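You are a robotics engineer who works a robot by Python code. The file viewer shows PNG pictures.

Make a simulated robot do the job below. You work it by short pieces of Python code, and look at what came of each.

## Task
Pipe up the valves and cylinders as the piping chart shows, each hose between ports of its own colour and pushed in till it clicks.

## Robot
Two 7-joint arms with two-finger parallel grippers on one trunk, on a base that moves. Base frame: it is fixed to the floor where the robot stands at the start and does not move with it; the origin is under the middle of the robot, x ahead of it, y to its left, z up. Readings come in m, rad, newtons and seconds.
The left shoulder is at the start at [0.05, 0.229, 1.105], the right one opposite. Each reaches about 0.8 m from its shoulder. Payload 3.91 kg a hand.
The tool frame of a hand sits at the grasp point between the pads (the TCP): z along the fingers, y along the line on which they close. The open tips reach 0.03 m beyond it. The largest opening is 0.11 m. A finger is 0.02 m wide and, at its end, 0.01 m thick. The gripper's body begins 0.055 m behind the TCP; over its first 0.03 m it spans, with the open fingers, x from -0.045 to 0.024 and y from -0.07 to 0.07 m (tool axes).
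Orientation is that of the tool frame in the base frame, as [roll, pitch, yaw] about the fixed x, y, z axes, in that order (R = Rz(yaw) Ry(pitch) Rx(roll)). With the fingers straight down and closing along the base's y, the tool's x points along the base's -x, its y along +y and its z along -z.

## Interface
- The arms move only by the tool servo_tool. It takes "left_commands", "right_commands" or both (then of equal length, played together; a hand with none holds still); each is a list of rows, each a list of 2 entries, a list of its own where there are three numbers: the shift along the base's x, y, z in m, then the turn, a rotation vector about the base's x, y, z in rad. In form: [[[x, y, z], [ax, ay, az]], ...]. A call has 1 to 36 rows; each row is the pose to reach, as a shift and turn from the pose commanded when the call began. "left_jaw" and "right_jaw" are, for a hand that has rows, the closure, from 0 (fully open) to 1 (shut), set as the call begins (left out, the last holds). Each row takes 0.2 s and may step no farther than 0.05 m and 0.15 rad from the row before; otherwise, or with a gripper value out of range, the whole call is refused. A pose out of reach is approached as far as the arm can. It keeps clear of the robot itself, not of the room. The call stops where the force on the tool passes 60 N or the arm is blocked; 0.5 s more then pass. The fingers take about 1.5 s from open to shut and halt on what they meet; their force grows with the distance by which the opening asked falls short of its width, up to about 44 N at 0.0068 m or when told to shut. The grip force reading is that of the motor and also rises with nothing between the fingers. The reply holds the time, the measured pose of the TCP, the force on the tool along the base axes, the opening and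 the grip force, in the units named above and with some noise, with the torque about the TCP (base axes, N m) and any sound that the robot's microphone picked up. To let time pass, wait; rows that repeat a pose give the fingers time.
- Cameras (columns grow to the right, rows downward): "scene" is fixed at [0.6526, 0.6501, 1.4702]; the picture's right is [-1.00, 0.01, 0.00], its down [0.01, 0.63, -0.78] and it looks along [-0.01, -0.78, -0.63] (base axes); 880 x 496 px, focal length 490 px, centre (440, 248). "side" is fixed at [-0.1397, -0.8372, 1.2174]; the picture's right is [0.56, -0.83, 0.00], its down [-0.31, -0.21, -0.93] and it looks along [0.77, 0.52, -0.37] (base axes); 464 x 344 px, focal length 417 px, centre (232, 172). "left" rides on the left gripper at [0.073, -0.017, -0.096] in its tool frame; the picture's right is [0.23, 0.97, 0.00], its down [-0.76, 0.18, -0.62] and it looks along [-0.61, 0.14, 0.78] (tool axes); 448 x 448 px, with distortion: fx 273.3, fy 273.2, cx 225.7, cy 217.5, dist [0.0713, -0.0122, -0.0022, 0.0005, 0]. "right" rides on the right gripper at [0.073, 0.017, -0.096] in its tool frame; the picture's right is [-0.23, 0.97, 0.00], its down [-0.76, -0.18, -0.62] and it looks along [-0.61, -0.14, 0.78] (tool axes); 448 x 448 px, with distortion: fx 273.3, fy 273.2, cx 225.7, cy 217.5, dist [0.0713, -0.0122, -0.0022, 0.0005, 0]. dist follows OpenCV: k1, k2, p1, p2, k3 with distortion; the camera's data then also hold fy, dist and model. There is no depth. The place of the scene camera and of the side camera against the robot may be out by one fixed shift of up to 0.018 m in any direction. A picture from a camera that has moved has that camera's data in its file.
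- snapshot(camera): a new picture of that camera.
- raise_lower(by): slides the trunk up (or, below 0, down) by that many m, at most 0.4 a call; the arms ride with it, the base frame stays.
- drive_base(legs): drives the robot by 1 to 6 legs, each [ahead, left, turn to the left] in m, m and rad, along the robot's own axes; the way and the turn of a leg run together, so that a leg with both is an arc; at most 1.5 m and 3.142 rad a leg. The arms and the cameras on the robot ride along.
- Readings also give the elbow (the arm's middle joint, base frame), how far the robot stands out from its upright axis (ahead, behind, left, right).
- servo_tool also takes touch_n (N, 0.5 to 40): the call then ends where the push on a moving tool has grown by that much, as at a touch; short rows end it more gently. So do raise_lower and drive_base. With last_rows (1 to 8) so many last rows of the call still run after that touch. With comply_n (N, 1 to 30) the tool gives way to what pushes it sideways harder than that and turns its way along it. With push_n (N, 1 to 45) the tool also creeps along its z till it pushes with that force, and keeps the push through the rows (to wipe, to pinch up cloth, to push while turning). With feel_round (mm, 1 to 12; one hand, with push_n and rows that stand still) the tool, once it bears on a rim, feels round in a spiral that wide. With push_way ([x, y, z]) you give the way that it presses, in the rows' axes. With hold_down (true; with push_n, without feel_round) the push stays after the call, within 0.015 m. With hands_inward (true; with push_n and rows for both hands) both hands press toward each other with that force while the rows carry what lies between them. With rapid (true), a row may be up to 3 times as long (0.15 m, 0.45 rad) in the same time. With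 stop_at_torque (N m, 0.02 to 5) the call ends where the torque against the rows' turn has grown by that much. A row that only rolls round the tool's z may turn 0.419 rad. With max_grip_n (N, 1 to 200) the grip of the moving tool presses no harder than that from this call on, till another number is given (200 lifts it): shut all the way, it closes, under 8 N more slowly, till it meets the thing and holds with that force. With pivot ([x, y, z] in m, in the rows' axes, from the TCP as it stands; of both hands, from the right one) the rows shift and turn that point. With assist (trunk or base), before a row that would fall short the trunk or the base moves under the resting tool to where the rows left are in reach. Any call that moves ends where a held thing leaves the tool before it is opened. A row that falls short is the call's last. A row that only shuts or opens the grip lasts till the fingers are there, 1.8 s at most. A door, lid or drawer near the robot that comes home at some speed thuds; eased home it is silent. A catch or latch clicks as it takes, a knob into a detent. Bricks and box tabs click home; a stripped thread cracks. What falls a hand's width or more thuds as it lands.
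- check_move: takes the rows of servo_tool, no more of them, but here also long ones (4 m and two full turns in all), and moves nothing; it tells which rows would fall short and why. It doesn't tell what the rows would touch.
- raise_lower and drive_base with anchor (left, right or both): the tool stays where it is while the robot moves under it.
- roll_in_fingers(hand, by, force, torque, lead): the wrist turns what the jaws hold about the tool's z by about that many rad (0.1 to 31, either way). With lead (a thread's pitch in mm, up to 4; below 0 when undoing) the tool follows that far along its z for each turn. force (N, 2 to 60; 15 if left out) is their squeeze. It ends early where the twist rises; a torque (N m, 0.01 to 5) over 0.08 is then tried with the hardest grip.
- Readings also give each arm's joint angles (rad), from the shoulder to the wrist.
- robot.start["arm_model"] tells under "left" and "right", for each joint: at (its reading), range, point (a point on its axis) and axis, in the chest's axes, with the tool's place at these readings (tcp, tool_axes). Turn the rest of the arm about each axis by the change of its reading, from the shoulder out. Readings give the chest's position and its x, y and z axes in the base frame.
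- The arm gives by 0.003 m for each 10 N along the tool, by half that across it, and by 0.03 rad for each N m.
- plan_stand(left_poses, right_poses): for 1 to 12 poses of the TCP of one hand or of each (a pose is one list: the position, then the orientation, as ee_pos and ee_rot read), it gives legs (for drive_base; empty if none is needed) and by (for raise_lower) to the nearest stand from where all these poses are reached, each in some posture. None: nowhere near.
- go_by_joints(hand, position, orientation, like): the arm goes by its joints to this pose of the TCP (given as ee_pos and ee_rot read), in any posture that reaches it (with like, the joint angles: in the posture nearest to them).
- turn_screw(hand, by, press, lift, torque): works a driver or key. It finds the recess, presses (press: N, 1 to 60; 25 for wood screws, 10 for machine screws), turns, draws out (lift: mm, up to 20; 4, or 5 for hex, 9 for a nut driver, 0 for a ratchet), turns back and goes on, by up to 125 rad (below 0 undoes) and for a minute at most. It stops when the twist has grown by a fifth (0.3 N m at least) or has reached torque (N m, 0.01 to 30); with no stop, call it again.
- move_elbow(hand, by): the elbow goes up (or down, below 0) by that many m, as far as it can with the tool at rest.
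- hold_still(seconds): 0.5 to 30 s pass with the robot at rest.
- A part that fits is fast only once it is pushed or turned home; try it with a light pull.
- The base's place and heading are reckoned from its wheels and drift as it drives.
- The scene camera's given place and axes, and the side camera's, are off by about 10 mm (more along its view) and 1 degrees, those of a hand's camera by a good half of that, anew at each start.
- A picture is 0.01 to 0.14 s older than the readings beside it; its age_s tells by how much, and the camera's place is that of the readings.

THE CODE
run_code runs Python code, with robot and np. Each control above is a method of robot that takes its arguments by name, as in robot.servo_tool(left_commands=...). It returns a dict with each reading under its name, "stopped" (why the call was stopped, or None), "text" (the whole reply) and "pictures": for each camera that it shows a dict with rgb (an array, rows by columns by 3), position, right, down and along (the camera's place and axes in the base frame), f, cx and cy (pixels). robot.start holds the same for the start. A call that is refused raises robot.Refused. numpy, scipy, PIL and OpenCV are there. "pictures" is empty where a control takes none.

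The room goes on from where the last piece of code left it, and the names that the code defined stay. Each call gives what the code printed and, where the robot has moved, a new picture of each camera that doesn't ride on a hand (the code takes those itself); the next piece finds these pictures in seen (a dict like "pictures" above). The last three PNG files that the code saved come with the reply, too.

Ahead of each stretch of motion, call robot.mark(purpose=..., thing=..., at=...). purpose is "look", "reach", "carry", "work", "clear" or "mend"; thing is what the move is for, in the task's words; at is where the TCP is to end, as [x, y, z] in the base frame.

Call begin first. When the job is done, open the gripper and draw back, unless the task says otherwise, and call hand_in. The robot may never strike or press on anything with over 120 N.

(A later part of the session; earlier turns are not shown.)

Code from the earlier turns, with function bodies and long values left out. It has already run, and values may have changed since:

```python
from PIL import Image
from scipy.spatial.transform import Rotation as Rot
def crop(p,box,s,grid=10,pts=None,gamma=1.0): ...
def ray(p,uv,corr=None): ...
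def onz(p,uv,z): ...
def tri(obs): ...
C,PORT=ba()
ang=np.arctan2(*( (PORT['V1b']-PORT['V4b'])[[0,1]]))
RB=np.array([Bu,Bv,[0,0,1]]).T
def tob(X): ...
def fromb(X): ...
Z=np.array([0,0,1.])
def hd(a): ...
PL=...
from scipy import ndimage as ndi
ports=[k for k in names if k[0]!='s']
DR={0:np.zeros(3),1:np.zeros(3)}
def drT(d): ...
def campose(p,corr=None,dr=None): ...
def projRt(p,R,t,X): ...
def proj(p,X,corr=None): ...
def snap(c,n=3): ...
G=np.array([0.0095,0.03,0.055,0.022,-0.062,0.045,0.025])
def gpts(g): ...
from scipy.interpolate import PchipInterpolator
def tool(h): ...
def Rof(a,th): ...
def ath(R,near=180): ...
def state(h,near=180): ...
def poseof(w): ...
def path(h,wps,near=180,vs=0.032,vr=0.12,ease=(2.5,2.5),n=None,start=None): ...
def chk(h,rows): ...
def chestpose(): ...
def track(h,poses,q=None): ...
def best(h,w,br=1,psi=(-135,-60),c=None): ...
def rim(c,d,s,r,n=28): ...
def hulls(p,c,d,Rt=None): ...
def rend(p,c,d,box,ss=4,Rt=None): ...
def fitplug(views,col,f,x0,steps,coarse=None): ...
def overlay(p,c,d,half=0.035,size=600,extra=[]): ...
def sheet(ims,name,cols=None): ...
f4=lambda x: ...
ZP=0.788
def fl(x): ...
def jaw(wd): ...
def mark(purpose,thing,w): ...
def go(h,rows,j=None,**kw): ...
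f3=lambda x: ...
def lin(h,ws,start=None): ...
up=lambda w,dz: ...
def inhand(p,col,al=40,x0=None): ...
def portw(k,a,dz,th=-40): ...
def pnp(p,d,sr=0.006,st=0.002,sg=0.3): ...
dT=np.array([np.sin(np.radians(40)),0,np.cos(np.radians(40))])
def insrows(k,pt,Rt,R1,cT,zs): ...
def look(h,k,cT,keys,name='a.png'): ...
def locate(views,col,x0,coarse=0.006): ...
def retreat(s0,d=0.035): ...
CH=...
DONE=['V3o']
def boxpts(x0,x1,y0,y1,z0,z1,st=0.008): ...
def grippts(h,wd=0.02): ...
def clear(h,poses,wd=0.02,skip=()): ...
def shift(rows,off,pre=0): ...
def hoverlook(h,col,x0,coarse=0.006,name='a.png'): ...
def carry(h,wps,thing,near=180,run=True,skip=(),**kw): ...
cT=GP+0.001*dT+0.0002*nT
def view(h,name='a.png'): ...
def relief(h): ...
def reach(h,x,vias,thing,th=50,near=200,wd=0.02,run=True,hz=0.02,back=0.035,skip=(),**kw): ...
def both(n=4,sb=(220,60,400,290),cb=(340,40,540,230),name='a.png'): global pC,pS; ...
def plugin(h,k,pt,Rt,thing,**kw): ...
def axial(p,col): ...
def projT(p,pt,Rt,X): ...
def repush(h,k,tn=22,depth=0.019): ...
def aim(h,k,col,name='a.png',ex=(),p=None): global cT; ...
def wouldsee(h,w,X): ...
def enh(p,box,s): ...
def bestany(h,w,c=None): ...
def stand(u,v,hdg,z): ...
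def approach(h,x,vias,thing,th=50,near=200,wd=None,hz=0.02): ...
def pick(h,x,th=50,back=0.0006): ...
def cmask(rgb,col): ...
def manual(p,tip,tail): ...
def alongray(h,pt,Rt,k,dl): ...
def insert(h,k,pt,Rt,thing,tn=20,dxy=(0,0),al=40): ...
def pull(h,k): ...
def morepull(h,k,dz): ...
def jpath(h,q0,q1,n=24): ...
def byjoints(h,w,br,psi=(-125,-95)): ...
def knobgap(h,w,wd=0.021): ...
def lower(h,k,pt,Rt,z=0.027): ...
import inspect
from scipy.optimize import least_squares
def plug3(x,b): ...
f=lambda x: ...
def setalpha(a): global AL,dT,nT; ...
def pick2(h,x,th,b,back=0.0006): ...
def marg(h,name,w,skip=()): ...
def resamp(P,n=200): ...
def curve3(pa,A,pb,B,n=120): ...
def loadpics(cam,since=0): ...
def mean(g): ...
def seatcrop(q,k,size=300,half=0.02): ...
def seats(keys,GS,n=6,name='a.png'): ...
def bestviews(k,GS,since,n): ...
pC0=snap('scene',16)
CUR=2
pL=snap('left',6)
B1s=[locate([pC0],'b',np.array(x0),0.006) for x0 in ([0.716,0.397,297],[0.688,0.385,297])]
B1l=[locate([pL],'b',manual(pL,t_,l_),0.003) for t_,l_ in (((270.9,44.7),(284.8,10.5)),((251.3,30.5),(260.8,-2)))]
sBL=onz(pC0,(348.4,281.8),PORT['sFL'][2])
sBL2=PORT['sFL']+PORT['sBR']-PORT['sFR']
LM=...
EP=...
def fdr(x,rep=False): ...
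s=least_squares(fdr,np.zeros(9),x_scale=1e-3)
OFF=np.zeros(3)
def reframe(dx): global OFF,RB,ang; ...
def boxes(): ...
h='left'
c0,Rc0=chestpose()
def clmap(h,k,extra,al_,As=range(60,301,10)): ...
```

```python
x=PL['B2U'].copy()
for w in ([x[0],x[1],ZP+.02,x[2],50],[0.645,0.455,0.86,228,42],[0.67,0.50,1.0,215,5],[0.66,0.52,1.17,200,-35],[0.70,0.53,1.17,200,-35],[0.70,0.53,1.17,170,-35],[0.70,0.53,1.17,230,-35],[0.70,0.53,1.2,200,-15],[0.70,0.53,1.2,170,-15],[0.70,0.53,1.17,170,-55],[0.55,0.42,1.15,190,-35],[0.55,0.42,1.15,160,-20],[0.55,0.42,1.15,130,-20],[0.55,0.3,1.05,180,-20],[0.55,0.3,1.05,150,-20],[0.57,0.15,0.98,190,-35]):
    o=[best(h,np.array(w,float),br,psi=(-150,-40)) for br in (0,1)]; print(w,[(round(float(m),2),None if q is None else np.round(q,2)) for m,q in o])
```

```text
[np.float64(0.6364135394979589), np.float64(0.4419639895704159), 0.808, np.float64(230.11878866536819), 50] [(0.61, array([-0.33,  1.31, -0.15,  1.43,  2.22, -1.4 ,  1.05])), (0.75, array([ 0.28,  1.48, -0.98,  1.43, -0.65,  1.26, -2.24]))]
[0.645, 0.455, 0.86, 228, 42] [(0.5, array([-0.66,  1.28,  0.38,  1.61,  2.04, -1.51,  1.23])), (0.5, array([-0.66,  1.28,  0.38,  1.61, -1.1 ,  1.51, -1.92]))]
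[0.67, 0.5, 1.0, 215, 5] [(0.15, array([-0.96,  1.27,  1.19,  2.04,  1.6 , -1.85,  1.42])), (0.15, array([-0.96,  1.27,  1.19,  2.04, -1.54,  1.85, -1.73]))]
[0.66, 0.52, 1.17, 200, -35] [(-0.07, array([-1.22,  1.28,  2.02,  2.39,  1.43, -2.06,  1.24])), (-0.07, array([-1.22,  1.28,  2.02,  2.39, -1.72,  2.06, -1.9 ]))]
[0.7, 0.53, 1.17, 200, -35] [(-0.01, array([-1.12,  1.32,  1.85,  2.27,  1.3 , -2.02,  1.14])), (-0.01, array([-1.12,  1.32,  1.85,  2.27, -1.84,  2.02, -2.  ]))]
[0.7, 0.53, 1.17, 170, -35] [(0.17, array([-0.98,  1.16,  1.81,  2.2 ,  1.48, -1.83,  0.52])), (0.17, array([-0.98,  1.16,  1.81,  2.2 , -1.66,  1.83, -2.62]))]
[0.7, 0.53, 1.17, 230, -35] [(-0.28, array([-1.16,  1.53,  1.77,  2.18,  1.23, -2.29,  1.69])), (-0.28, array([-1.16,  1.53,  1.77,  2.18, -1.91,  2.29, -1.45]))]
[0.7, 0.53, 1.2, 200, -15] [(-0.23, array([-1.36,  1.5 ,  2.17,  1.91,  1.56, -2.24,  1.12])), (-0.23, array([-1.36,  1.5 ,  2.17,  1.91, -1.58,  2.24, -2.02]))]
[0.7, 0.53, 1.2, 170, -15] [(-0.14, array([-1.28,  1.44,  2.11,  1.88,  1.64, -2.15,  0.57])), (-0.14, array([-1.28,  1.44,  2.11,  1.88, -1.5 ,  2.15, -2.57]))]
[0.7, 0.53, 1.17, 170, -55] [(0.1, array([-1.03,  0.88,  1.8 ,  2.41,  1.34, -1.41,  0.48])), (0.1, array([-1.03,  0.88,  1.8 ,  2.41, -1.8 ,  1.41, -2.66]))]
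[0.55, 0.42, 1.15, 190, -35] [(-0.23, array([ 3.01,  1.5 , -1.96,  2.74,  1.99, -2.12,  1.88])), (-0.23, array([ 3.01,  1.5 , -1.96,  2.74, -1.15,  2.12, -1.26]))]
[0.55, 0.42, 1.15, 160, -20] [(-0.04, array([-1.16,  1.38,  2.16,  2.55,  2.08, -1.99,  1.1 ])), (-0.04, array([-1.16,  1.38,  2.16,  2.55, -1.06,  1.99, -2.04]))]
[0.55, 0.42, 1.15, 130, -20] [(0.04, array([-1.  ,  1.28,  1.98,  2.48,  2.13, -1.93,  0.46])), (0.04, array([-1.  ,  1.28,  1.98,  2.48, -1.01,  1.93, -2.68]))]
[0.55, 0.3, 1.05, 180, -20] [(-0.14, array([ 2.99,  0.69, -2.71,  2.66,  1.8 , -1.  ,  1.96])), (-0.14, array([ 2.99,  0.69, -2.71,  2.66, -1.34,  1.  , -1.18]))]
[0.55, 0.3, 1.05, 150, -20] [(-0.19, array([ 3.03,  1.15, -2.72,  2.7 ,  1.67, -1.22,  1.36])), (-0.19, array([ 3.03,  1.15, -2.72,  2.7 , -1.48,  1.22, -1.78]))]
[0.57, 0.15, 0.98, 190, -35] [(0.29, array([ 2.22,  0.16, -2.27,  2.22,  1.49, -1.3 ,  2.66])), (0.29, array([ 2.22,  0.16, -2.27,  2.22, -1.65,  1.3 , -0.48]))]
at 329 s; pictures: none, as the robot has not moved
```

```python
def dense(ws,n=8):
    W=np.array(ws,float); f=PchipInterpolator(np.arange(len(W)),W); return [f(t) for t in np.linspace(0,len(W)-1,n*(len(W)-1)+1)]
SEQ=[[x[0],x[1],ZP,x[2],50],[0.648,0.455,0.87,236,52],[0.68,0.50,1.10,270,68],[0.69,0.50,1.33,295,82],[0.58,0.41,1.33,280,82],[0.575,0.37,1.22,272,70],[0.59,0.25,1.08,245,30],[0.59,0.10,0.97,200,-25],portw('V1b',185,0.05),portw('V1b',185,0.01)]
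for w in SEQ:
    o=[best(h,np.array(w,float),br,psi=(-150,-40)) for br in (0,1)]; print(np.round(w,2),[(round(float(m),2),None if q is None else np.round(q,2)) for m,q in o])
for br in (0,1):
    q=best(h,np.array(SEQ[0]),br,psi=(-110,-90))[1]; T=track(h,[poseof(w) for w in dense(SEQ)],q)
    print(br); 
    for t in T[::4]: print('  ',round(t[0],4),round(t[1],2),np.round(t[2],2),np.round(t[3],2))
```

```text
[  0.64   0.44   0.79 230.12  50.  ] [(0.62, array([-0.2 ,  1.3 , -0.33,  1.38,  2.24, -1.37,  1.  ])), (0.74, array([ 0.16,  1.41, -0.85,  1.38, -0.71,  1.27, -2.25]))]
[  0.65   0.46   0.87 236.    52.  ] [(0.48, array([-0.66,  1.24,  0.39,  1.51,  2.21, -1.53,  1.21])), (0.48, array([-0.66,  1.24,  0.39,  1.51, -0.94,  1.53, -1.93]))]
[  0.68   0.5    1.1  270.    68.  ] [(0.34, array([-0.79,  0.98,  1.29,  1.66,  2.36, -1.66,  1.98])), (0.34, array([-0.79,  0.98,  1.29,  1.66, -0.78,  1.66, -1.16]))]
[  0.69   0.5    1.33 295.    82.  ] [(0.2, array([-0.95,  1.13,  1.92,  1.76,  2.36, -1.33,  2.64])), (0.2, array([-0.95,  1.13,  1.92,  1.76, -0.78,  1.33, -0.51]))]
[  0.58   0.41   1.33 280.    82.  ] [(0.2, array([-0.95,  1.07,  1.98,  2.1 ,  2.59, -1.25,  2.75])), (0.2, array([-0.95,  1.07,  1.98,  2.1 , -0.56,  1.25, -0.39]))]
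[  0.57   0.37   1.22 272.    70.  ] [(0.25, array([-0.83,  1.01,  1.63,  2.26,  2.46, -1.32,  2.6 ])), (0.25, array([-0.83,  1.01,  1.63,  2.26, -0.68,  1.32, -0.54]))]
[  0.59   0.25   1.08 245.    30.  ] [(0.31, array([ 2.32,  1.38, -2.08,  2.2 ,  2.13, -1.26,  2.49])), (0.31, array([ 2.32,  1.38, -2.08,  2.2 , -1.02,  1.26, -0.65]))]
[  0.59   0.1    0.97 200.   -25.  ] [(0.49, array([ 1.93,  0.29, -2.03,  1.92,  1.52, -1.49,  2.51])), (0.52, array([ 1.93,  0.29, -2.03,  1.92, -1.62,  1.49, -0.63]))]
[  0.58   0.06   0.89 185.   -40.  ] [(0.43, array([ 1.71,  0.05, -2.14,  1.82,  1.13, -1.55,  2.55])), (0.43, array([ 1.71,  0.05, -2.14,  1.82, -2.02,  1.55, -0.6 ]))]
[  0.58   0.06   0.85 185.   -40.  ] [(0.43, array([ 1.57,  0.05, -2.14,  1.75,  1.01, -1.57,  2.54])), (0.43, array([ 1.57,  0.05, -2.14,  1.75, -2.13,  1.57, -0.6 ]))]
0
   0.0 0.63 [-0.21  1.29 -0.31  1.38  2.23 -1.38  1.  ] [0.51 0.66 1.09]
   0.0 0.58 [-0.38  1.34 -0.13  1.43  2.28 -1.38  1.03] [0.5  0.67 1.11]
   0.0 0.48 [-0.67  1.25  0.39  1.51  2.21 -1.53  1.21] [0.47 0.68 1.1 ]
   0.0 0.25 [-0.67  1.03  0.86  1.57  2.19 -1.76  1.59] [0.43 0.69 1.06]
   0.0 0.26 [-0.6   0.95  1.24  1.66  2.27 -1.75  2.06] [0.41 0.68 1.04]
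   0.0 0.42 [-0.5   1.05  1.52  1.76  2.26 -1.59  2.53] [0.44 0.68 1.06]
   0.0 0.23 [-0.43  1.18  1.63  1.76  2.17 -1.5   2.78] [0.47 0.68 1.09]
   0.0 0.12 [-0.41  1.14  1.65  1.93  2.26 -1.49  2.88] [0.46 0.68 1.08]
   0.0 0.06 [-0.44  1.13  1.67  2.1   2.41 -1.39  2.95] [0.46 0.68 1.08]
   0.0 0.14 [-0.48  1.08  1.59  2.17  2.42 -1.39  2.86] [0.45 0.68 1.07]
   0.0 0.25 [-0.54  1.01  1.46  2.26  2.37 -1.43  2.73] [0.43 0.68 1.06]
   0.0 0.24 [-0.56  1.21  1.17  2.27  2.24 -1.41  2.6 ] [0.47 0.69 1.1 ]
   0.0 0.31 [-0.54  1.8   0.75  2.2   2.18 -1.2   2.44] [0.55 0.63 1.25]
   0.0 0.05 [-0.86  2.52  0.9   2.04  2.01 -1.17  2.43] [0.61 0.44 1.35]
   0.0852 0.05 [-1.1   2.52  1.09  2.16  1.47 -1.38  2.41] [0.63 0.42 1.3 ]
   0.1328 0.05 [-1.1   2.52  0.97  2.25  1.2  -1.3   2.36] [0.63 0.42 1.29]
   0.1598 0.05 [-1.1   2.52  0.89  2.28  1.05 -1.23  2.37] [0.63 0.42 1.29]
   0.1707 0.05 [-1.1   2.52  0.83  2.28  1.01 -1.18  2.39] [0.63 0.42 1.29]
   0.1785 0.05 [-1.1   2.52  0.8   2.28  0.99 -1.15  2.4 ] [0.63 0.42 1.29]
1
   0.0 0.68 [-0.11  1.35 -0.49  1.38 -0.82  1.33 -2.18] [0.52 0.66 1.11]
   0.0 0.71 [-0.17  1.45 -0.47  1.43 -0.7   1.3  -2.2 ] [0.52 0.66 1.14]
   0.0 0.7 [-0.2   1.7  -0.59  1.51 -0.38  1.25 -2.3 ] [0.53 0.66 1.21]
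   0.0 0.6 [ 0.11  1.97 -0.99  1.57  0.03  1.33 -2.35] [0.5  0.66 1.29]
   0.0 0.35 [ 0.49  2.22 -1.22  1.66  0.27  1.39 -2.12] [0.42 0.67 1.34]
   0.0 0.14 [ 0.8   2.43 -1.12  1.76  0.36  1.26 -1.71] [0.33 0.68 1.35]
   0.0 0.13 [ 1.02  2.44 -0.95  1.76  0.22  1.09 -1.33] [0.3  0.7  1.31]
   0.0 0.16 [ 1.28  2.41 -0.92  1.93  0.02  1.09 -1.11] [0.29 0.71 1.26]
   0.0 0.24 [ 1.51  2.32 -0.88  2.1  -0.1   1.09 -0.88] [0.31 0.72 1.21]
   0.0 0.31 [ 1.62  2.26 -1.    2.17 -0.23  1.11 -0.85] [0.33 0.73 1.19]
   0.0 0.25 [ 1.65  2.22 -1.16  2.26 -0.38  1.12 -0.9 ] [0.34 0.73 1.18]
   0.0 0.24 [ 1.46  1.94 -1.11  2.28 -0.65  1.14 -0.83] [0.43 0.71 1.2 ]
   0.0 0.31 [ 1.34  1.38 -1.01  2.2  -1.12  1.42 -0.56] [0.57 0.62 1.18]
   0.0 0.29 [ 1.58  0.77 -1.41  2.04 -1.49  1.72 -0.57] [0.65 0.45 1.19]
   0.0 0.35 [ 1.76  0.35 -1.85  1.92 -1.74  1.66 -0.65] [0.63 0.33 1.24]
   0.0 0.43 [ 1.76  0.15 -2.05  1.87 -1.9   1.58 -0.63] [0.61 0.27 1.24]
   0.0 0.44 [ 1.69  0.05 -2.13  1.82 -2.02  1.57 -0.6 ] [0.6  0.24 1.21]
   0.0 0.42 [ 1.63  0.05 -2.15  1.78 -2.08  1.56 -0.59] [0.6  0.24 1.19]
   0.0 0.42 [ 1.58  0.05 -2.15  1.75 -2.12  1.56 -0.6 ] [0.6  0.24 1.18]
at 329 s; pictures: none, as the robot has not moved
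```

```python
h='left'
vias=[[0.665,0.40,0.97,190,26],[x[0]+0.002,x[1]+0.002,0.85,226,45]]
wH=np.r_[x[:2],ZP+0.02,x[2],50]
rows,poses=path(h,vias+[wH],near=150); print([float(round(t[1],2)) for t in track(h,poses)])
if approach(h,x,vias,'blue hose for V1 to STOP',near=150,wd=0.02): p,x=hoverlook(h,'b',x)
```

```text
[0.11, 0.11, 0.11, 0.12, 0.12, 0.14, 0.15, 0.17, 0.2, 0.24, 0.28, 0.33, 0.39, 0.45, 0.52, 0.6, 0.69, 0.75, 0.74, 0.71]
20 every row is in reach 
path {'body': (46.4, 'table', 19), 'cam': (152.6, 'table', 19), 'wrist': (84.3, 'table', 19), 'fing': (152.6, 'board', 19)} 
pick {'body': (26.4, 'table', 0), 'cam': (132.6, 'table', 0), 'wrist': (64.3, 'table', 0), 'fing': (151.0, 'board', 0)}
t 333.1 stop: None | b [0.6442 0.4546 0.8268] F [0.0, 0.3, 0.6] w 0.0198 0.0 q [1.049, 1.492, -1.84, 1.433, -0.555, 1.213, -2.307]
    left joints allow a turn about the tool's z of : [0.698, -5.236]
plug [  0.636    0.4436 234.8764] 1.06
hand [  0.6352   0.4425   0.8078 230.4203  50.1733]
at 333 s; pictures: scene, side, a.png
```

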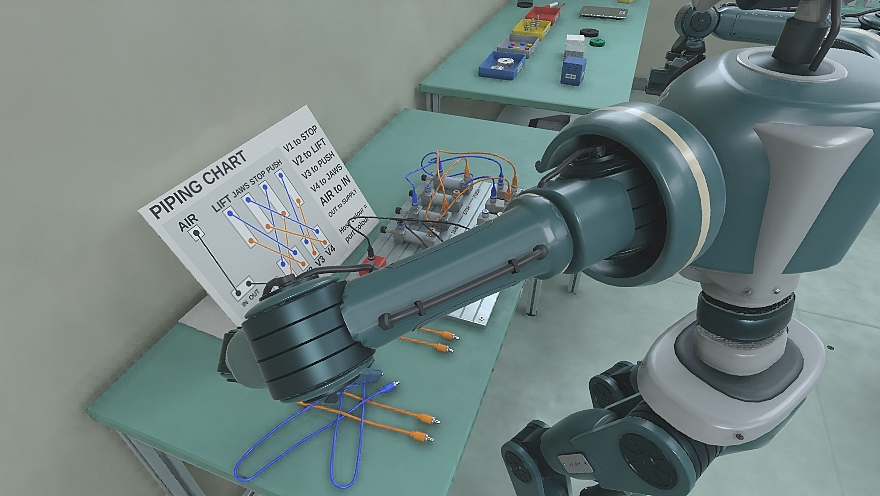

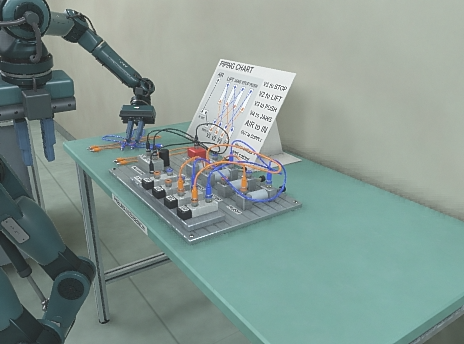

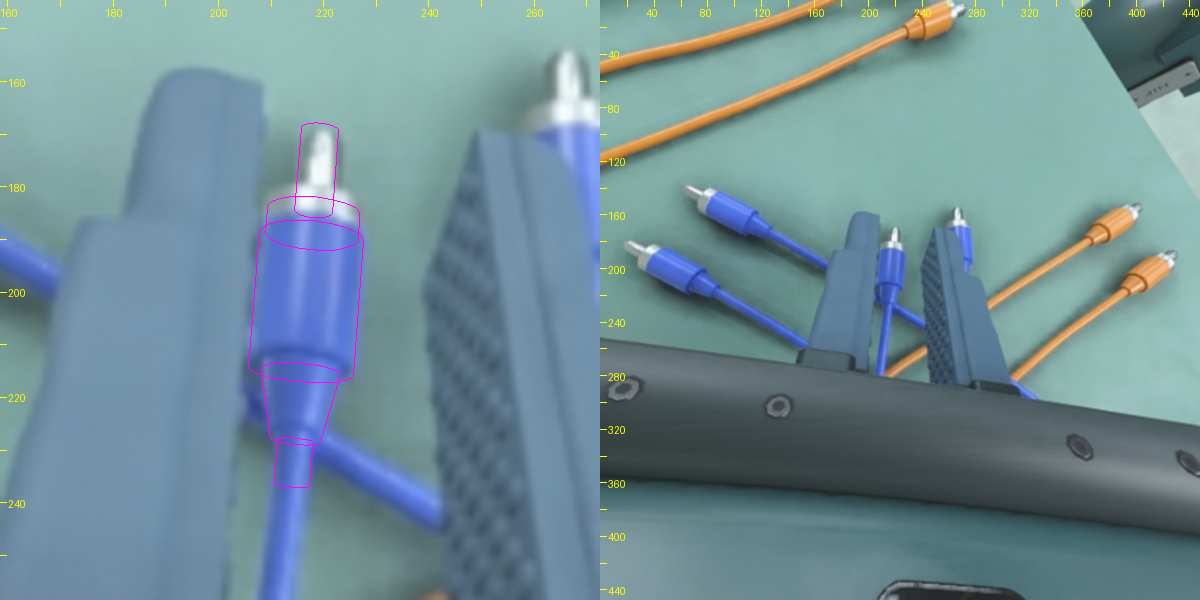

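```python
def f5(x):
    b=np.radians(x[4]); return fromb([x[0],x[1],x[3]]),hd(x[2])*np.cos(b)-Z*np.sin(b)
def tiltfit(views,col,x,z=ZP,b=3):
    # each view on its own, for several tilts: the tilt at which the headings agree
    for b in (-4,0,4,8,12,16):
        sb,cb=np.sin(np.radians(b)),np.cos(np.radians(b)); zc=0.782+0.0095*abs(sb)+0.006*cb
        o=[fitplug([v],col,lambda y:f5([y[0],y[1],y[2],zc,b]),x,[.002,.002,5]) for v in views]
        print(b,[(np.round(a,4),round(float(s_),3)) for a,s_ in o])
tiltfit([p,pC0],'b',x)
# bias check on a flat neighbour
xb=locate([p],'b',PL['B1R'],0.003); print(PL['B1R']); xb=locate([p],'b',PL['B1L'],0.003); print(PL['B1L']); xb=locate([p],'o',PL['O2U'],0.003); print(PL['O2U'])
```

```text
-4 [(array([  0.6361,   0.4436, 235.5059]), 1.049), (array([  0.6361,   0.4421, 228.0583]), 1.2)]
0 [(array([  0.636 ,   0.4436, 234.9008]), 1.058), (array([  0.6365,   0.442 , 230.3866]), 1.211)]
4 [(array([  0.6362,   0.4438, 234.4119]), 1.055), (array([  0.6364,   0.4427, 232.5511]), 1.215)]
8 [(array([  0.6364,   0.444 , 233.7109]), 1.048), (array([  0.6363,   0.4433, 235.3494]), 1.213)]
12 [(array([  0.6366,   0.4441, 233.3163]), 1.038), (array([  0.6362,   0.4437, 237.6349]), 1.206)]
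16 [(array([  0.6369,   0.4443, 232.9929]), 1.025), (array([  0.6358,   0.444 , 239.5523]), 1.193)]
plug [  0.6822   0.3907 302.4503] 1.47
[  0.6811   0.3894 301.3316]
plug [  0.711    0.4032 299.5235] 1.68
[  0.71     0.402  297.9504]
plug [  0.5248   0.4776 181.875 ] 1.51
[  0.5231   0.4768 183.4216]
at 333 s; pictures: none, as the robot has not moved
```

```python
x=np.array([0.6363,0.4438,234.2])
A_=onz(p,(160,191.5),0.7845); B_=onz(p,(242,243),0.786); dv=hd(x[2]); lv=np.cross(Z,dv); c=fromb([x[0],x[1],0])
for t_ in np.linspace(-0.2,1.1,14):
    Y=A_+(B_-A_)*t_-c; print('lateral %.1f ahead %.1f'%(Y@lv*1000,Y@dv*1000))
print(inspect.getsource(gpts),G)
```

```text
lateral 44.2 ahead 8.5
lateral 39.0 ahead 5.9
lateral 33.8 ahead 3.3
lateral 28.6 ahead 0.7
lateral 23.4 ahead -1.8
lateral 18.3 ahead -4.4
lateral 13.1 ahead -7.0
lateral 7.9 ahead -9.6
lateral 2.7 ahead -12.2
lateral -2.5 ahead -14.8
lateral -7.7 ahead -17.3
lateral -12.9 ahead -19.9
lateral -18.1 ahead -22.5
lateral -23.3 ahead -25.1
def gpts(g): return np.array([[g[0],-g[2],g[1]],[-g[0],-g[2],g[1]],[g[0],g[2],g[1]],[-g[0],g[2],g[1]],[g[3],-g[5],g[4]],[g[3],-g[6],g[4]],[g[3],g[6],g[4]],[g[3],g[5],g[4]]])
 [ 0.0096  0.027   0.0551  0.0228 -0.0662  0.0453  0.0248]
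at 333 s; pictures: none, as the robot has not moved
```

```python
def pick3(h,x,th,b,back=0.0006,lat=0.0,wd=None,shut=True):
    dv=np.array([np.cos(np.radians(x[2])),np.sin(np.radians(x[2]))]); c=x[:2]-back*dv+lat*np.array([-dv[1],dv[0]])
    w=np.array([c[0],c[1],ZP,x[2],th]); z0=state(h,x[2])[2]-ZP
    zs=[z for z in (.034,.029,.024,.019,.014,.009) if z<z0-.003]+[.005,.002,.0008,-.0002,-.0012,-.0022,-.0032,-.0042,-.0052]
    r=go(h,lin(h,[up(w,z) for z in zs]),None if wd is None else jaw(wd),touch_n=2.5); s=state(h,x[2]); print('at',s)
    if not r['stopped'] or abs(s[2]-0.787)>0.0017: print('UNEXPECTED'); return False
    return grip(h,th,b) if shut else True
def grip(h,th,b,extra=0.0):
    sb,cb=np.sin(np.radians(b)),np.cos(np.radians(b)); t=np.radians(th)
    rise=extra+0.0003+(0.0095*sb+0.006*cb-0.006)+(0.00523-0.0044*np.sin(t)-0.0029*np.cos(t)); print('rise',rise)
    r=go(h,[[[0,0,float(rise)],[0,0,0]]]*3,1.0); setalpha(90-th-b)
    return 0.009<r[h+'_width']<0.0125
def view(h,name='a.png'):
    p=snap(h,3); bx=(185,115,285,235) if h=='right' else (170,115,270,235); sheet([crop(p,bx,5,gamma=.7),crop(p,(0,0,448,448),600/448,grid=20)],name); return p
ok=pick3(h,x,45,5,back=-0.0004,lat=-0.0005,wd=0.0168); p=view(h); print(ok)
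```

```text
t 335.0 stop: stopped in row 7 (left hand): the force on the tool changed by as much as was asked; the commanded pose now lies on the row's line, as far along as the tool got | b [0.6427 0.453  0.8082] F [1.5, 0.2, -0.1] w 0.0165 0.1 q [1.028, 1.508, -1.845, 1.489, -0.602, 1.073, -2.248]
    left joints allow a turn about the tool's z of : [0.698, -5.236]
    stopped in row 7 (left hand) : the force on the tool changed by as much as was asked; the commanded pose now lies on the row's line, as far along as the tool got
at [  0.6357   0.443    0.7885 233.7854  45.0457]
rise 0.0011732682419914294
t 335.7 stop: None | b [0.6437 0.4543 0.8099] F [-0.6, 0.0, 0.2] w 0.0101 44.0 q [1.031, 1.508, -1.843, 1.487, -0.602, 1.077, -2.246]
    left_mean force : [-0.21, 0.1, 0.01]
    right_mean force : [0.24, -0.17, 0.14]
    left joints allow a turn about the tool's z of : [0.698, -5.236]
True
at 336 s; pictures: scene, side, a.png
```

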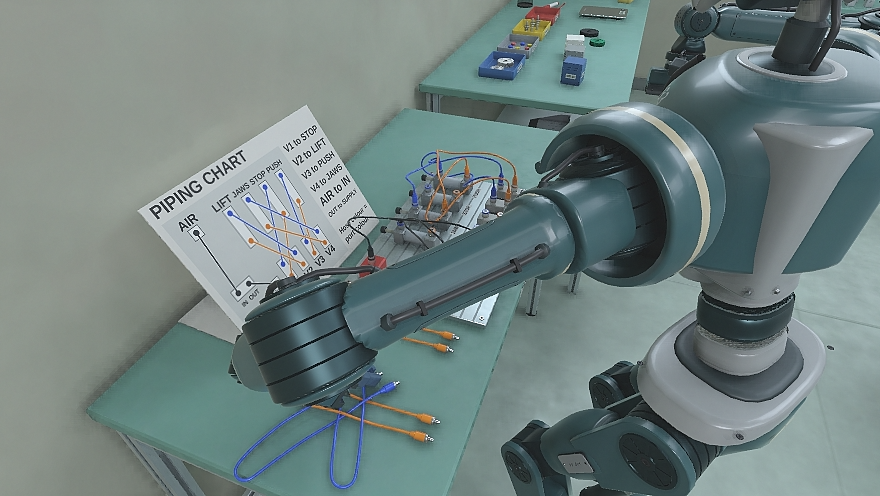

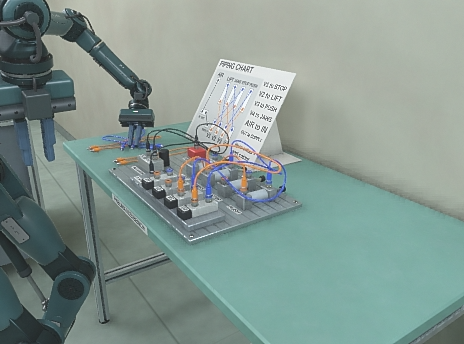

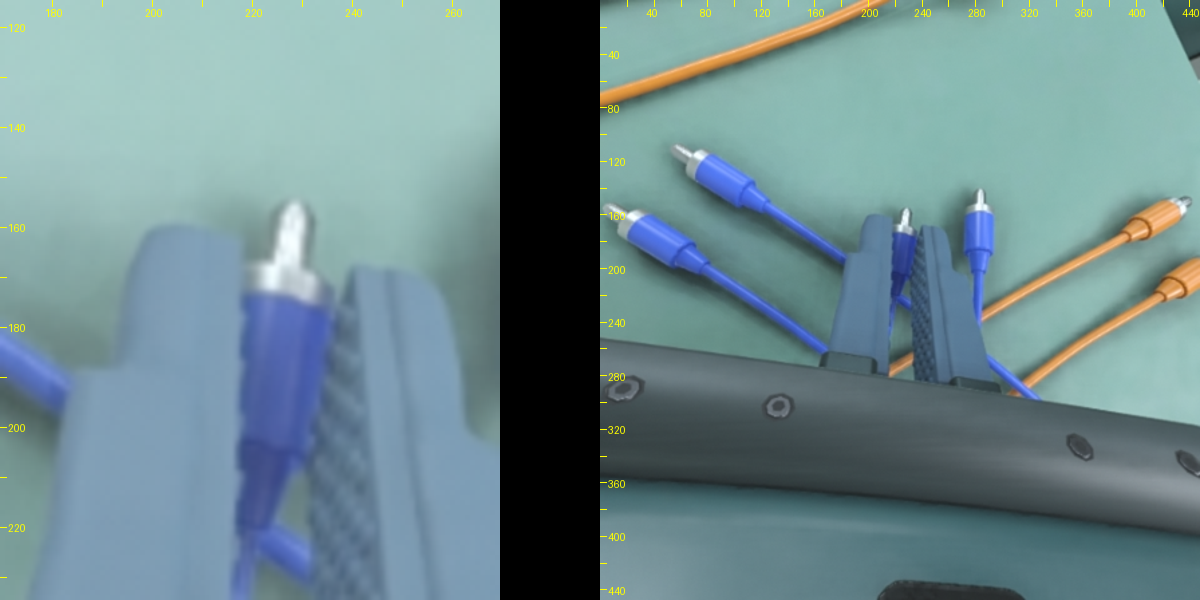

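```python
wps=[[0.648,0.458,0.87,238,50],[0.70,0.53,1.08,268,68],[0.70,0.53,1.25,288,80],[0.67,0.49,1.35,290,83]]
rows,poses=path(h,wps,near=240); print([float(round(t[1],2)) for t in track(h,poses)])
if carry(h,wps,'blue hose out of the tangle',near=240):
    both(3,sb=(40,0,240,200),cb=(200,200,520,496)); pL=snap('left',2)
```

```text
[0.77, 0.8, 0.79, 0.73, 0.67, 0.61, 0.57, 0.53, 0.51, 0.5, 0.52, 0.48, 0.42, 0.36, 0.32, 0.29, 0.28, 0.27, 0.26, 0.26, 0.27]
21 every row is in reach {'body': (91.0, 'table', 0), 'cam': (196.1, 'table', 0), 'wrist': (129.7, 'table', 0), 'fing': (178.1, 'board', 0)}
t 340.3 stop: None | b [0.662  0.5101 1.358 ] F [-0.4, -0.5, -0.7] w 0.0101 44.3 q [1.201, 2.33, -0.873, 1.749, 0.026, 1.148, -1.112]
    left joints allow a turn about the tool's z of : [2.443, -4.363]
at 342 s; pictures: scene, side, a.png
```

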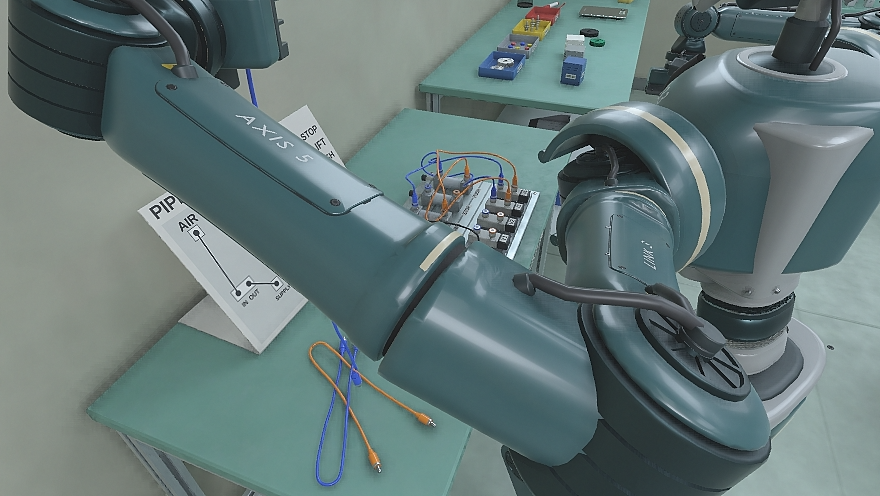

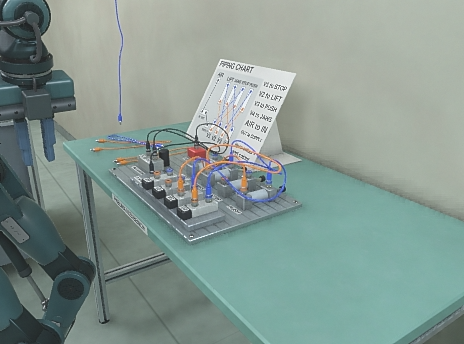

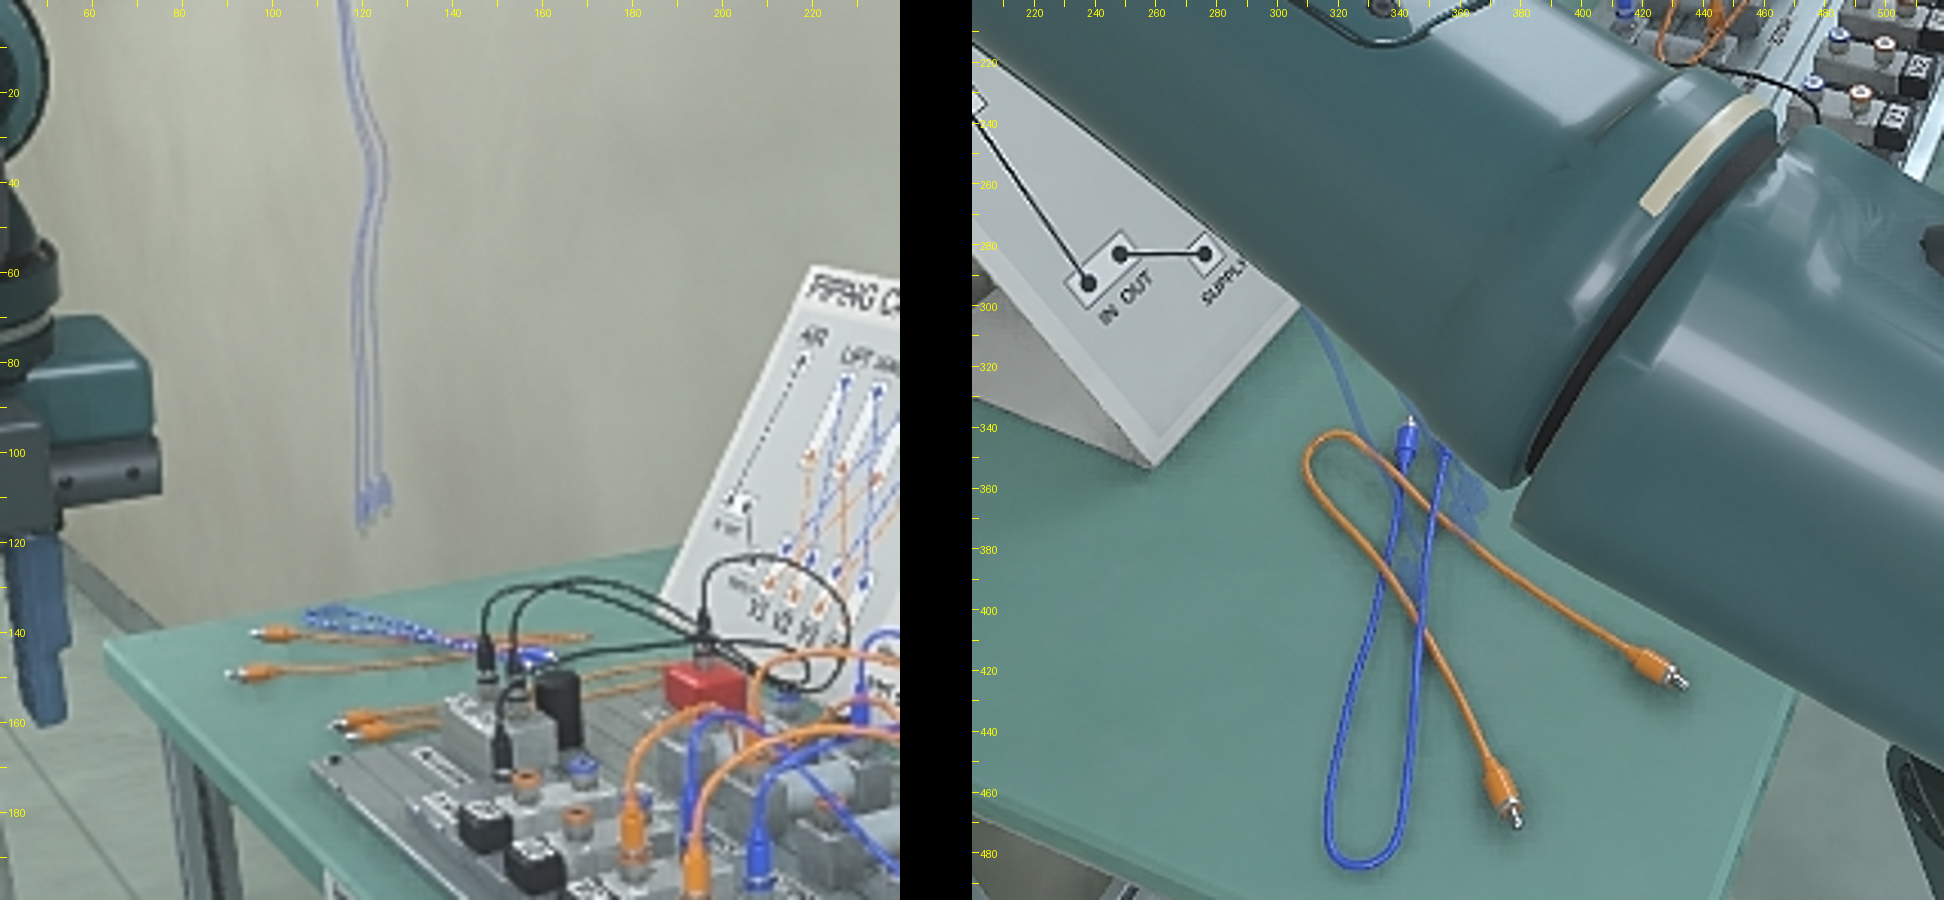

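```python
def hangtip(q,box,col='b'):
    M=cmask(q['rgb'][box[1]:box[3],box[0]:box[2]],col); M=ndi.gaussian_filter(M.astype(float),1.5); j,i=np.unravel_index(np.argmax(M),M.shape); return np.array([i+box[0],j+box[1]]),M.max()
o=[];Q=[]
for i in range(8):
    a=snap('side',1); b_=snap('scene',1); Q.append((a,b_))
W=Image.new('RGB',(8*220,700))
for i,(a,b_) in enumerate(Q): W.paste(crop(a,(95,60,150,140),4,grid=10),(220*i,0)); W.paste(crop(b_,(310,310,400,430),220/90,grid=20),(220*i,340))
W.save('a.png'); print(state(h,290))
```

```text
[  0.6696   0.4872   1.3504 290.1498  83.0082]
at 348 s; pictures: a.png
```

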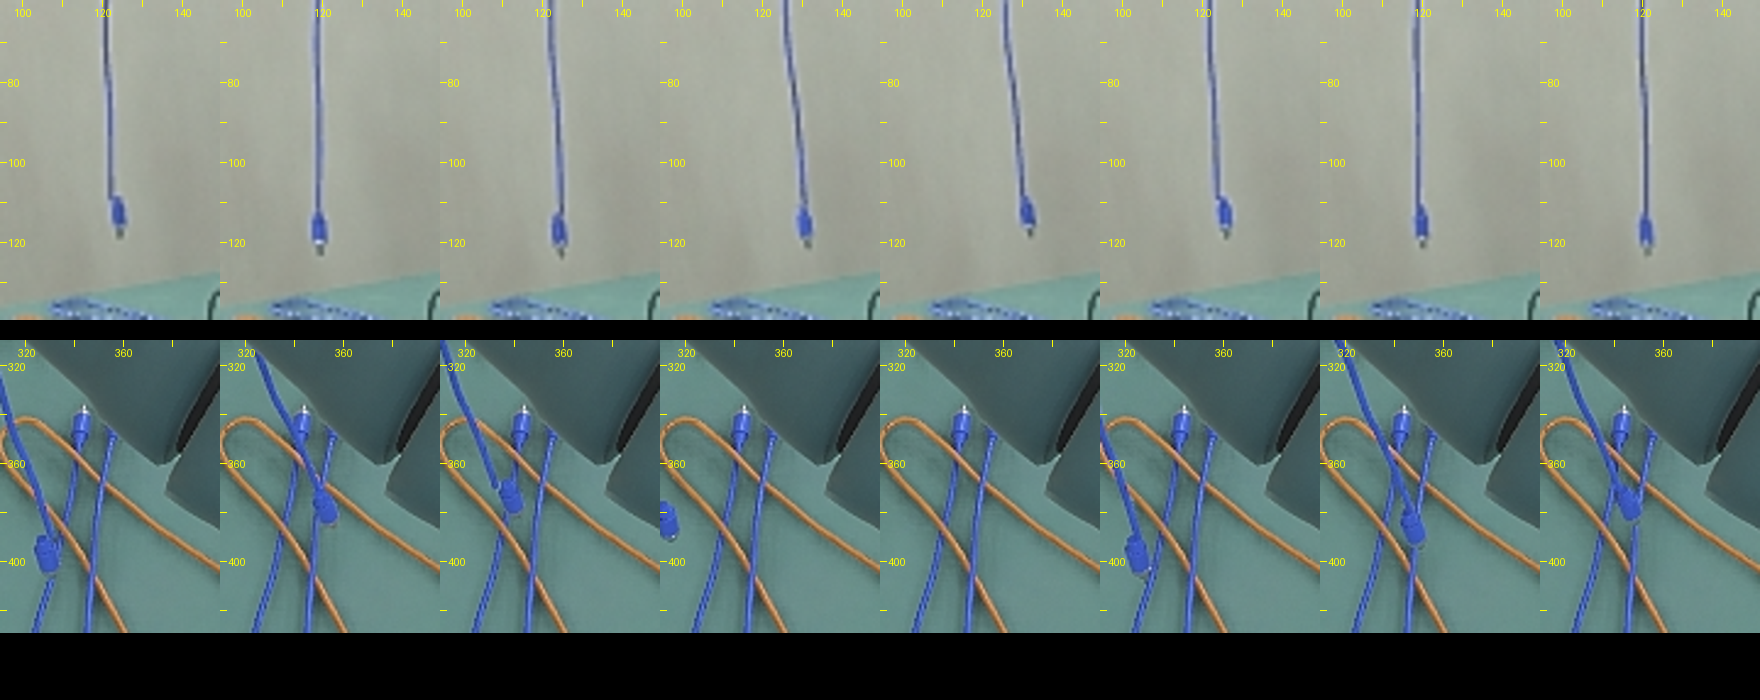

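```python
c=tob(tri([(Q[0][0],(125,115.5)),(Q[0][1],(333,386))])); s0=state(h,290); print(c,c-s0[:3])
for k,col,t_,l_ in (('O2U','o',(434.5,425.5),(415.5,413)),('O2L','o',(379,471),(370,448))):
    PL[k]=locate([Q[4][1]],col,manual(Q[4][1],t_,l_),0.003); PL[k][2]%=360
wT=portw('V1b',185,0.036)
wps=[[0.60,0.43,1.335,282,82],[0.555,0.385,1.27,275,78],[0.555,0.30,1.17,262,58],[0.57,0.18,1.05,232,15],[0.58,0.085,0.965,197,-27],up(wT,0.016)]
rows,poses=path(h,wps,near=240,vs=0.028); T=track(h,poses); print(len(rows),[float(round(t[1],2)) for t in T]); print(chk(h,rows[:36]),clear(h,poses,0.012))
```

```text
[0.6456 0.5238 0.8735] [-0.024   0.0366 -0.4769]
manual [  0.5271   0.4784 165.4671] 0.03629092195091781
plug [  0.5264   0.4786 167.7399] 1.03
manual [  0.5695   0.5613 136.967 ] 0.037650076311233474
plug [  0.5685   0.563  140.4859] 1.05
33 [0.25, 0.25, 0.24, 0.24, 0.24, 0.23, 0.22, 0.24, 0.21, 0.18, 0.16, 0.15, 0.14, 0.16, 0.18, 0.21, 0.25, 0.29, 0.33, 0.37, 0.37, 0.35, 0.34, 0.33, 0.34, 0.35, 0.36, 0.38, 0.4, 0.42, 0.44, 0.45, 0.43]
every row is in reach {'body': (88.3, 'V3oplug', 32), 'cam': (113.0, 'V2', 32), 'wrist': (140.0, 'V3oplug', 32), 'fing': (40.3, 'V1b', 32)}
at 354 s; pictures: scene, side
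```

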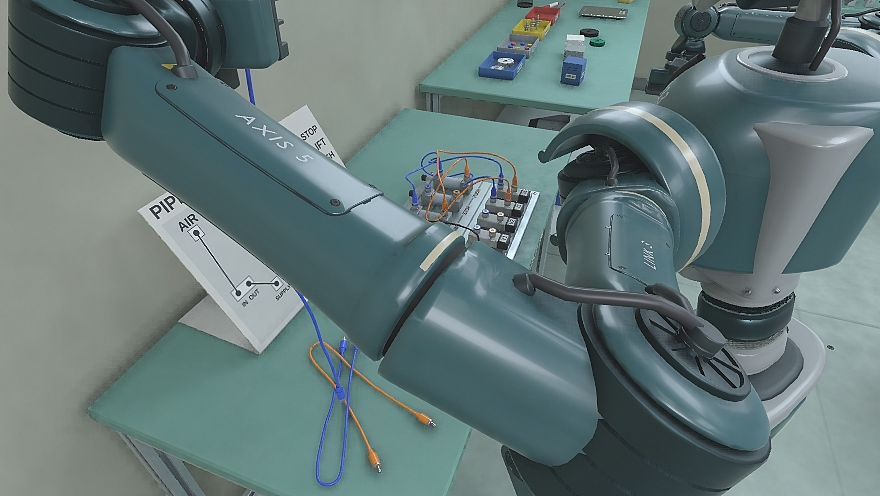

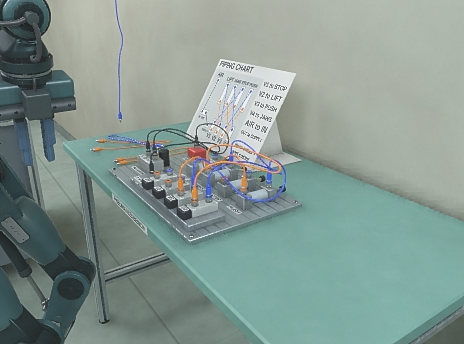

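```python
wps=[[0.60,0.43,1.335,282,82],[0.556,0.385,1.28,275,79],[0.553,0.29,1.205,262,62],[0.563,0.17,1.105,234,20],[0.577,0.085,0.99,200,-24],up(wT,0.016)]
if carry(h,wps,'blue hose to V1',near=240,vs=0.028): p,pt,Rt,d=aim(h,'V1b','b')
```

```text
33 every row is in reach {'body': (88.3, 'V3oplug', 30), 'cam': (113.0, 'V2', 30), 'wrist': (140.0, 'V3oplug', 30), 'fing': (40.3, 'V1b', 30)}
t 364.8 stop: None | b [0.5617 0.055  0.9082] F [0.6, -0.5, -0.6] w 0.0101 44.1 q [1.607, 0.108, -2.033, 1.822, -2.103, 1.665, -0.658]
    left joints allow a turn about the tool's z of : [2.443, -4.014]
['STOPo', 'V2b', 'V1o', 'V1b'] rms 0.08 rot [ 0.6552 -2.8478  1.6506] shift [-0.3342  2.0215 -0.2018] sd [0.4402 0.1882 0.3443] 
axial -0.6 plug-port mm [ 1.8593  2.1366 51.7334] [185.  -40.2]
at 365 s; pictures: scene, side, a.png
```

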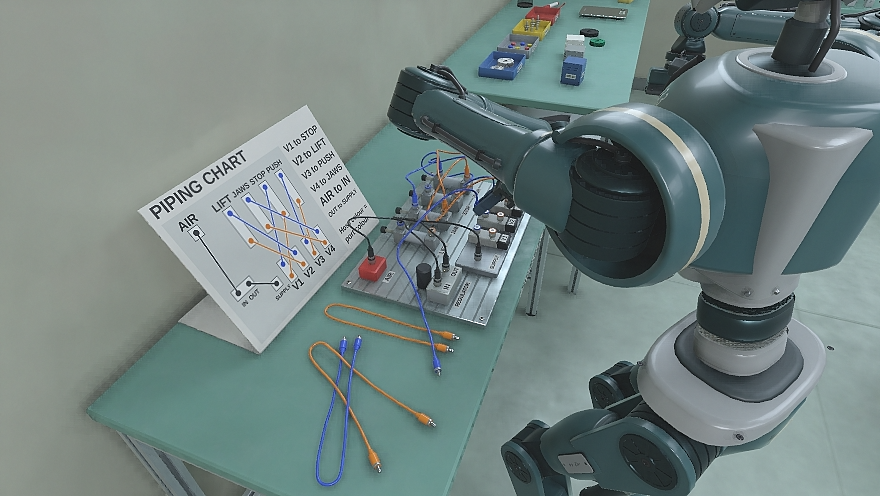

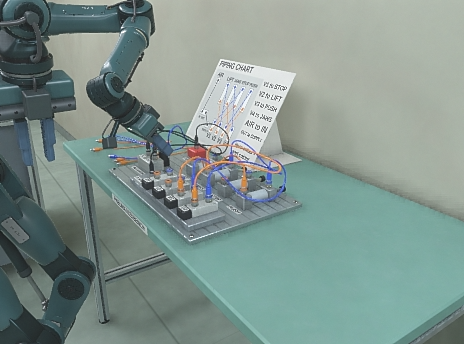

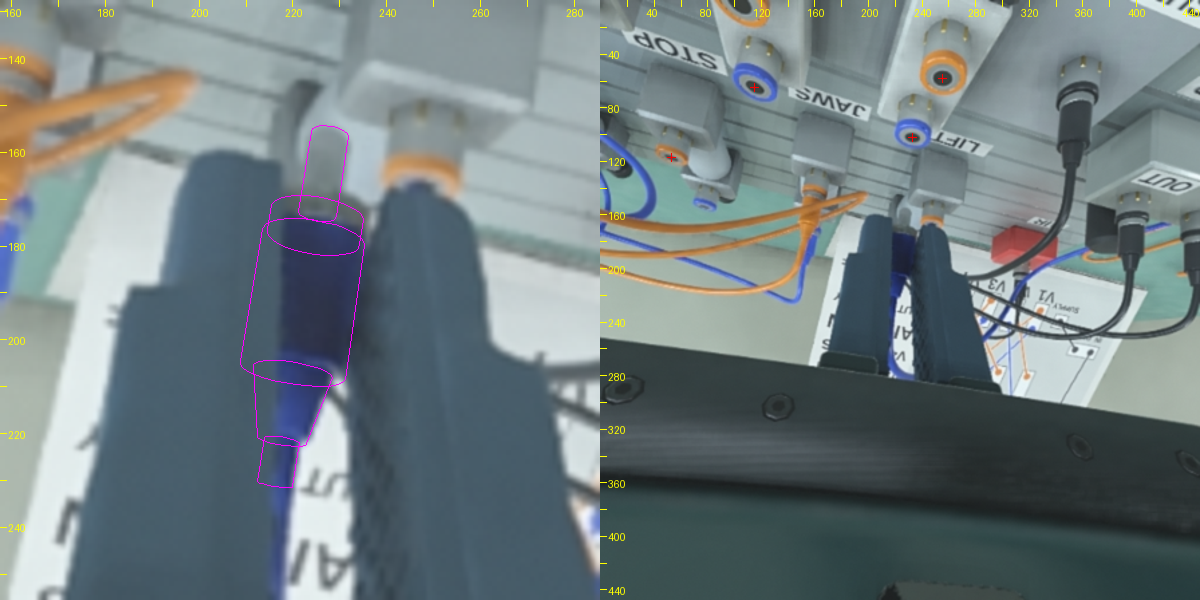

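```python
def lower(h,k,pt,Rt,z=0.027):
    a,_=ath(Rt); R1=Rof(a,-AL); z0=(pt+Rt@cT-PORT[k])[2]
    n=max(2,int(np.ceil((z0-z)/0.005))); rows=insrows(k,pt,Rt,R1,cT,list(np.linspace(z0,z,n+1)[1:]))
    rows[0][0][0]*=0.6; rows[0][0][1]*=0.6
    return go(h,rows)
mark('work','blue hose into V1',portw('V1b',185,0.012))
lower(h,'V1b',pt,Rt,z=0.026); p,pt,Rt,d=aim(h,'V1b','b')
pS=snap('side',14); c=pt+Rt@cT
sheet([overlay(pS,c,Rt@dT,half=0.04,size=900,extra=[PORT['V1b'],PORT['V1o']]),crop(pS,(153,146,183,182),25,grid=2,gamma=.7)],'b.png')
```

```text
t 366.2 stop: None | b [0.5589 0.0541 0.8828] F [0.5, 0.8, -0.4] w 0.0101 44.0 q [1.557, 0.084, -2.072, 1.784, -2.15, 1.637, -0.63]
    left joints allow a turn about the tool's z of : [2.443, -4.014]
['STOPo', 'V2b', 'V2o', 'V1o', 'V1b'] rms 0.09 rot [ 1.8573 -0.9148  1.5294] shift [ 1.0013  0.0174 -0.1623] sd [0.2443 0.1528 0.1831] 
axial -0.6 plug-port mm [-0.8251  0.5583 25.9676] [185.  -40.2]
at 366 s; pictures: scene, side, a.png, b.png
```

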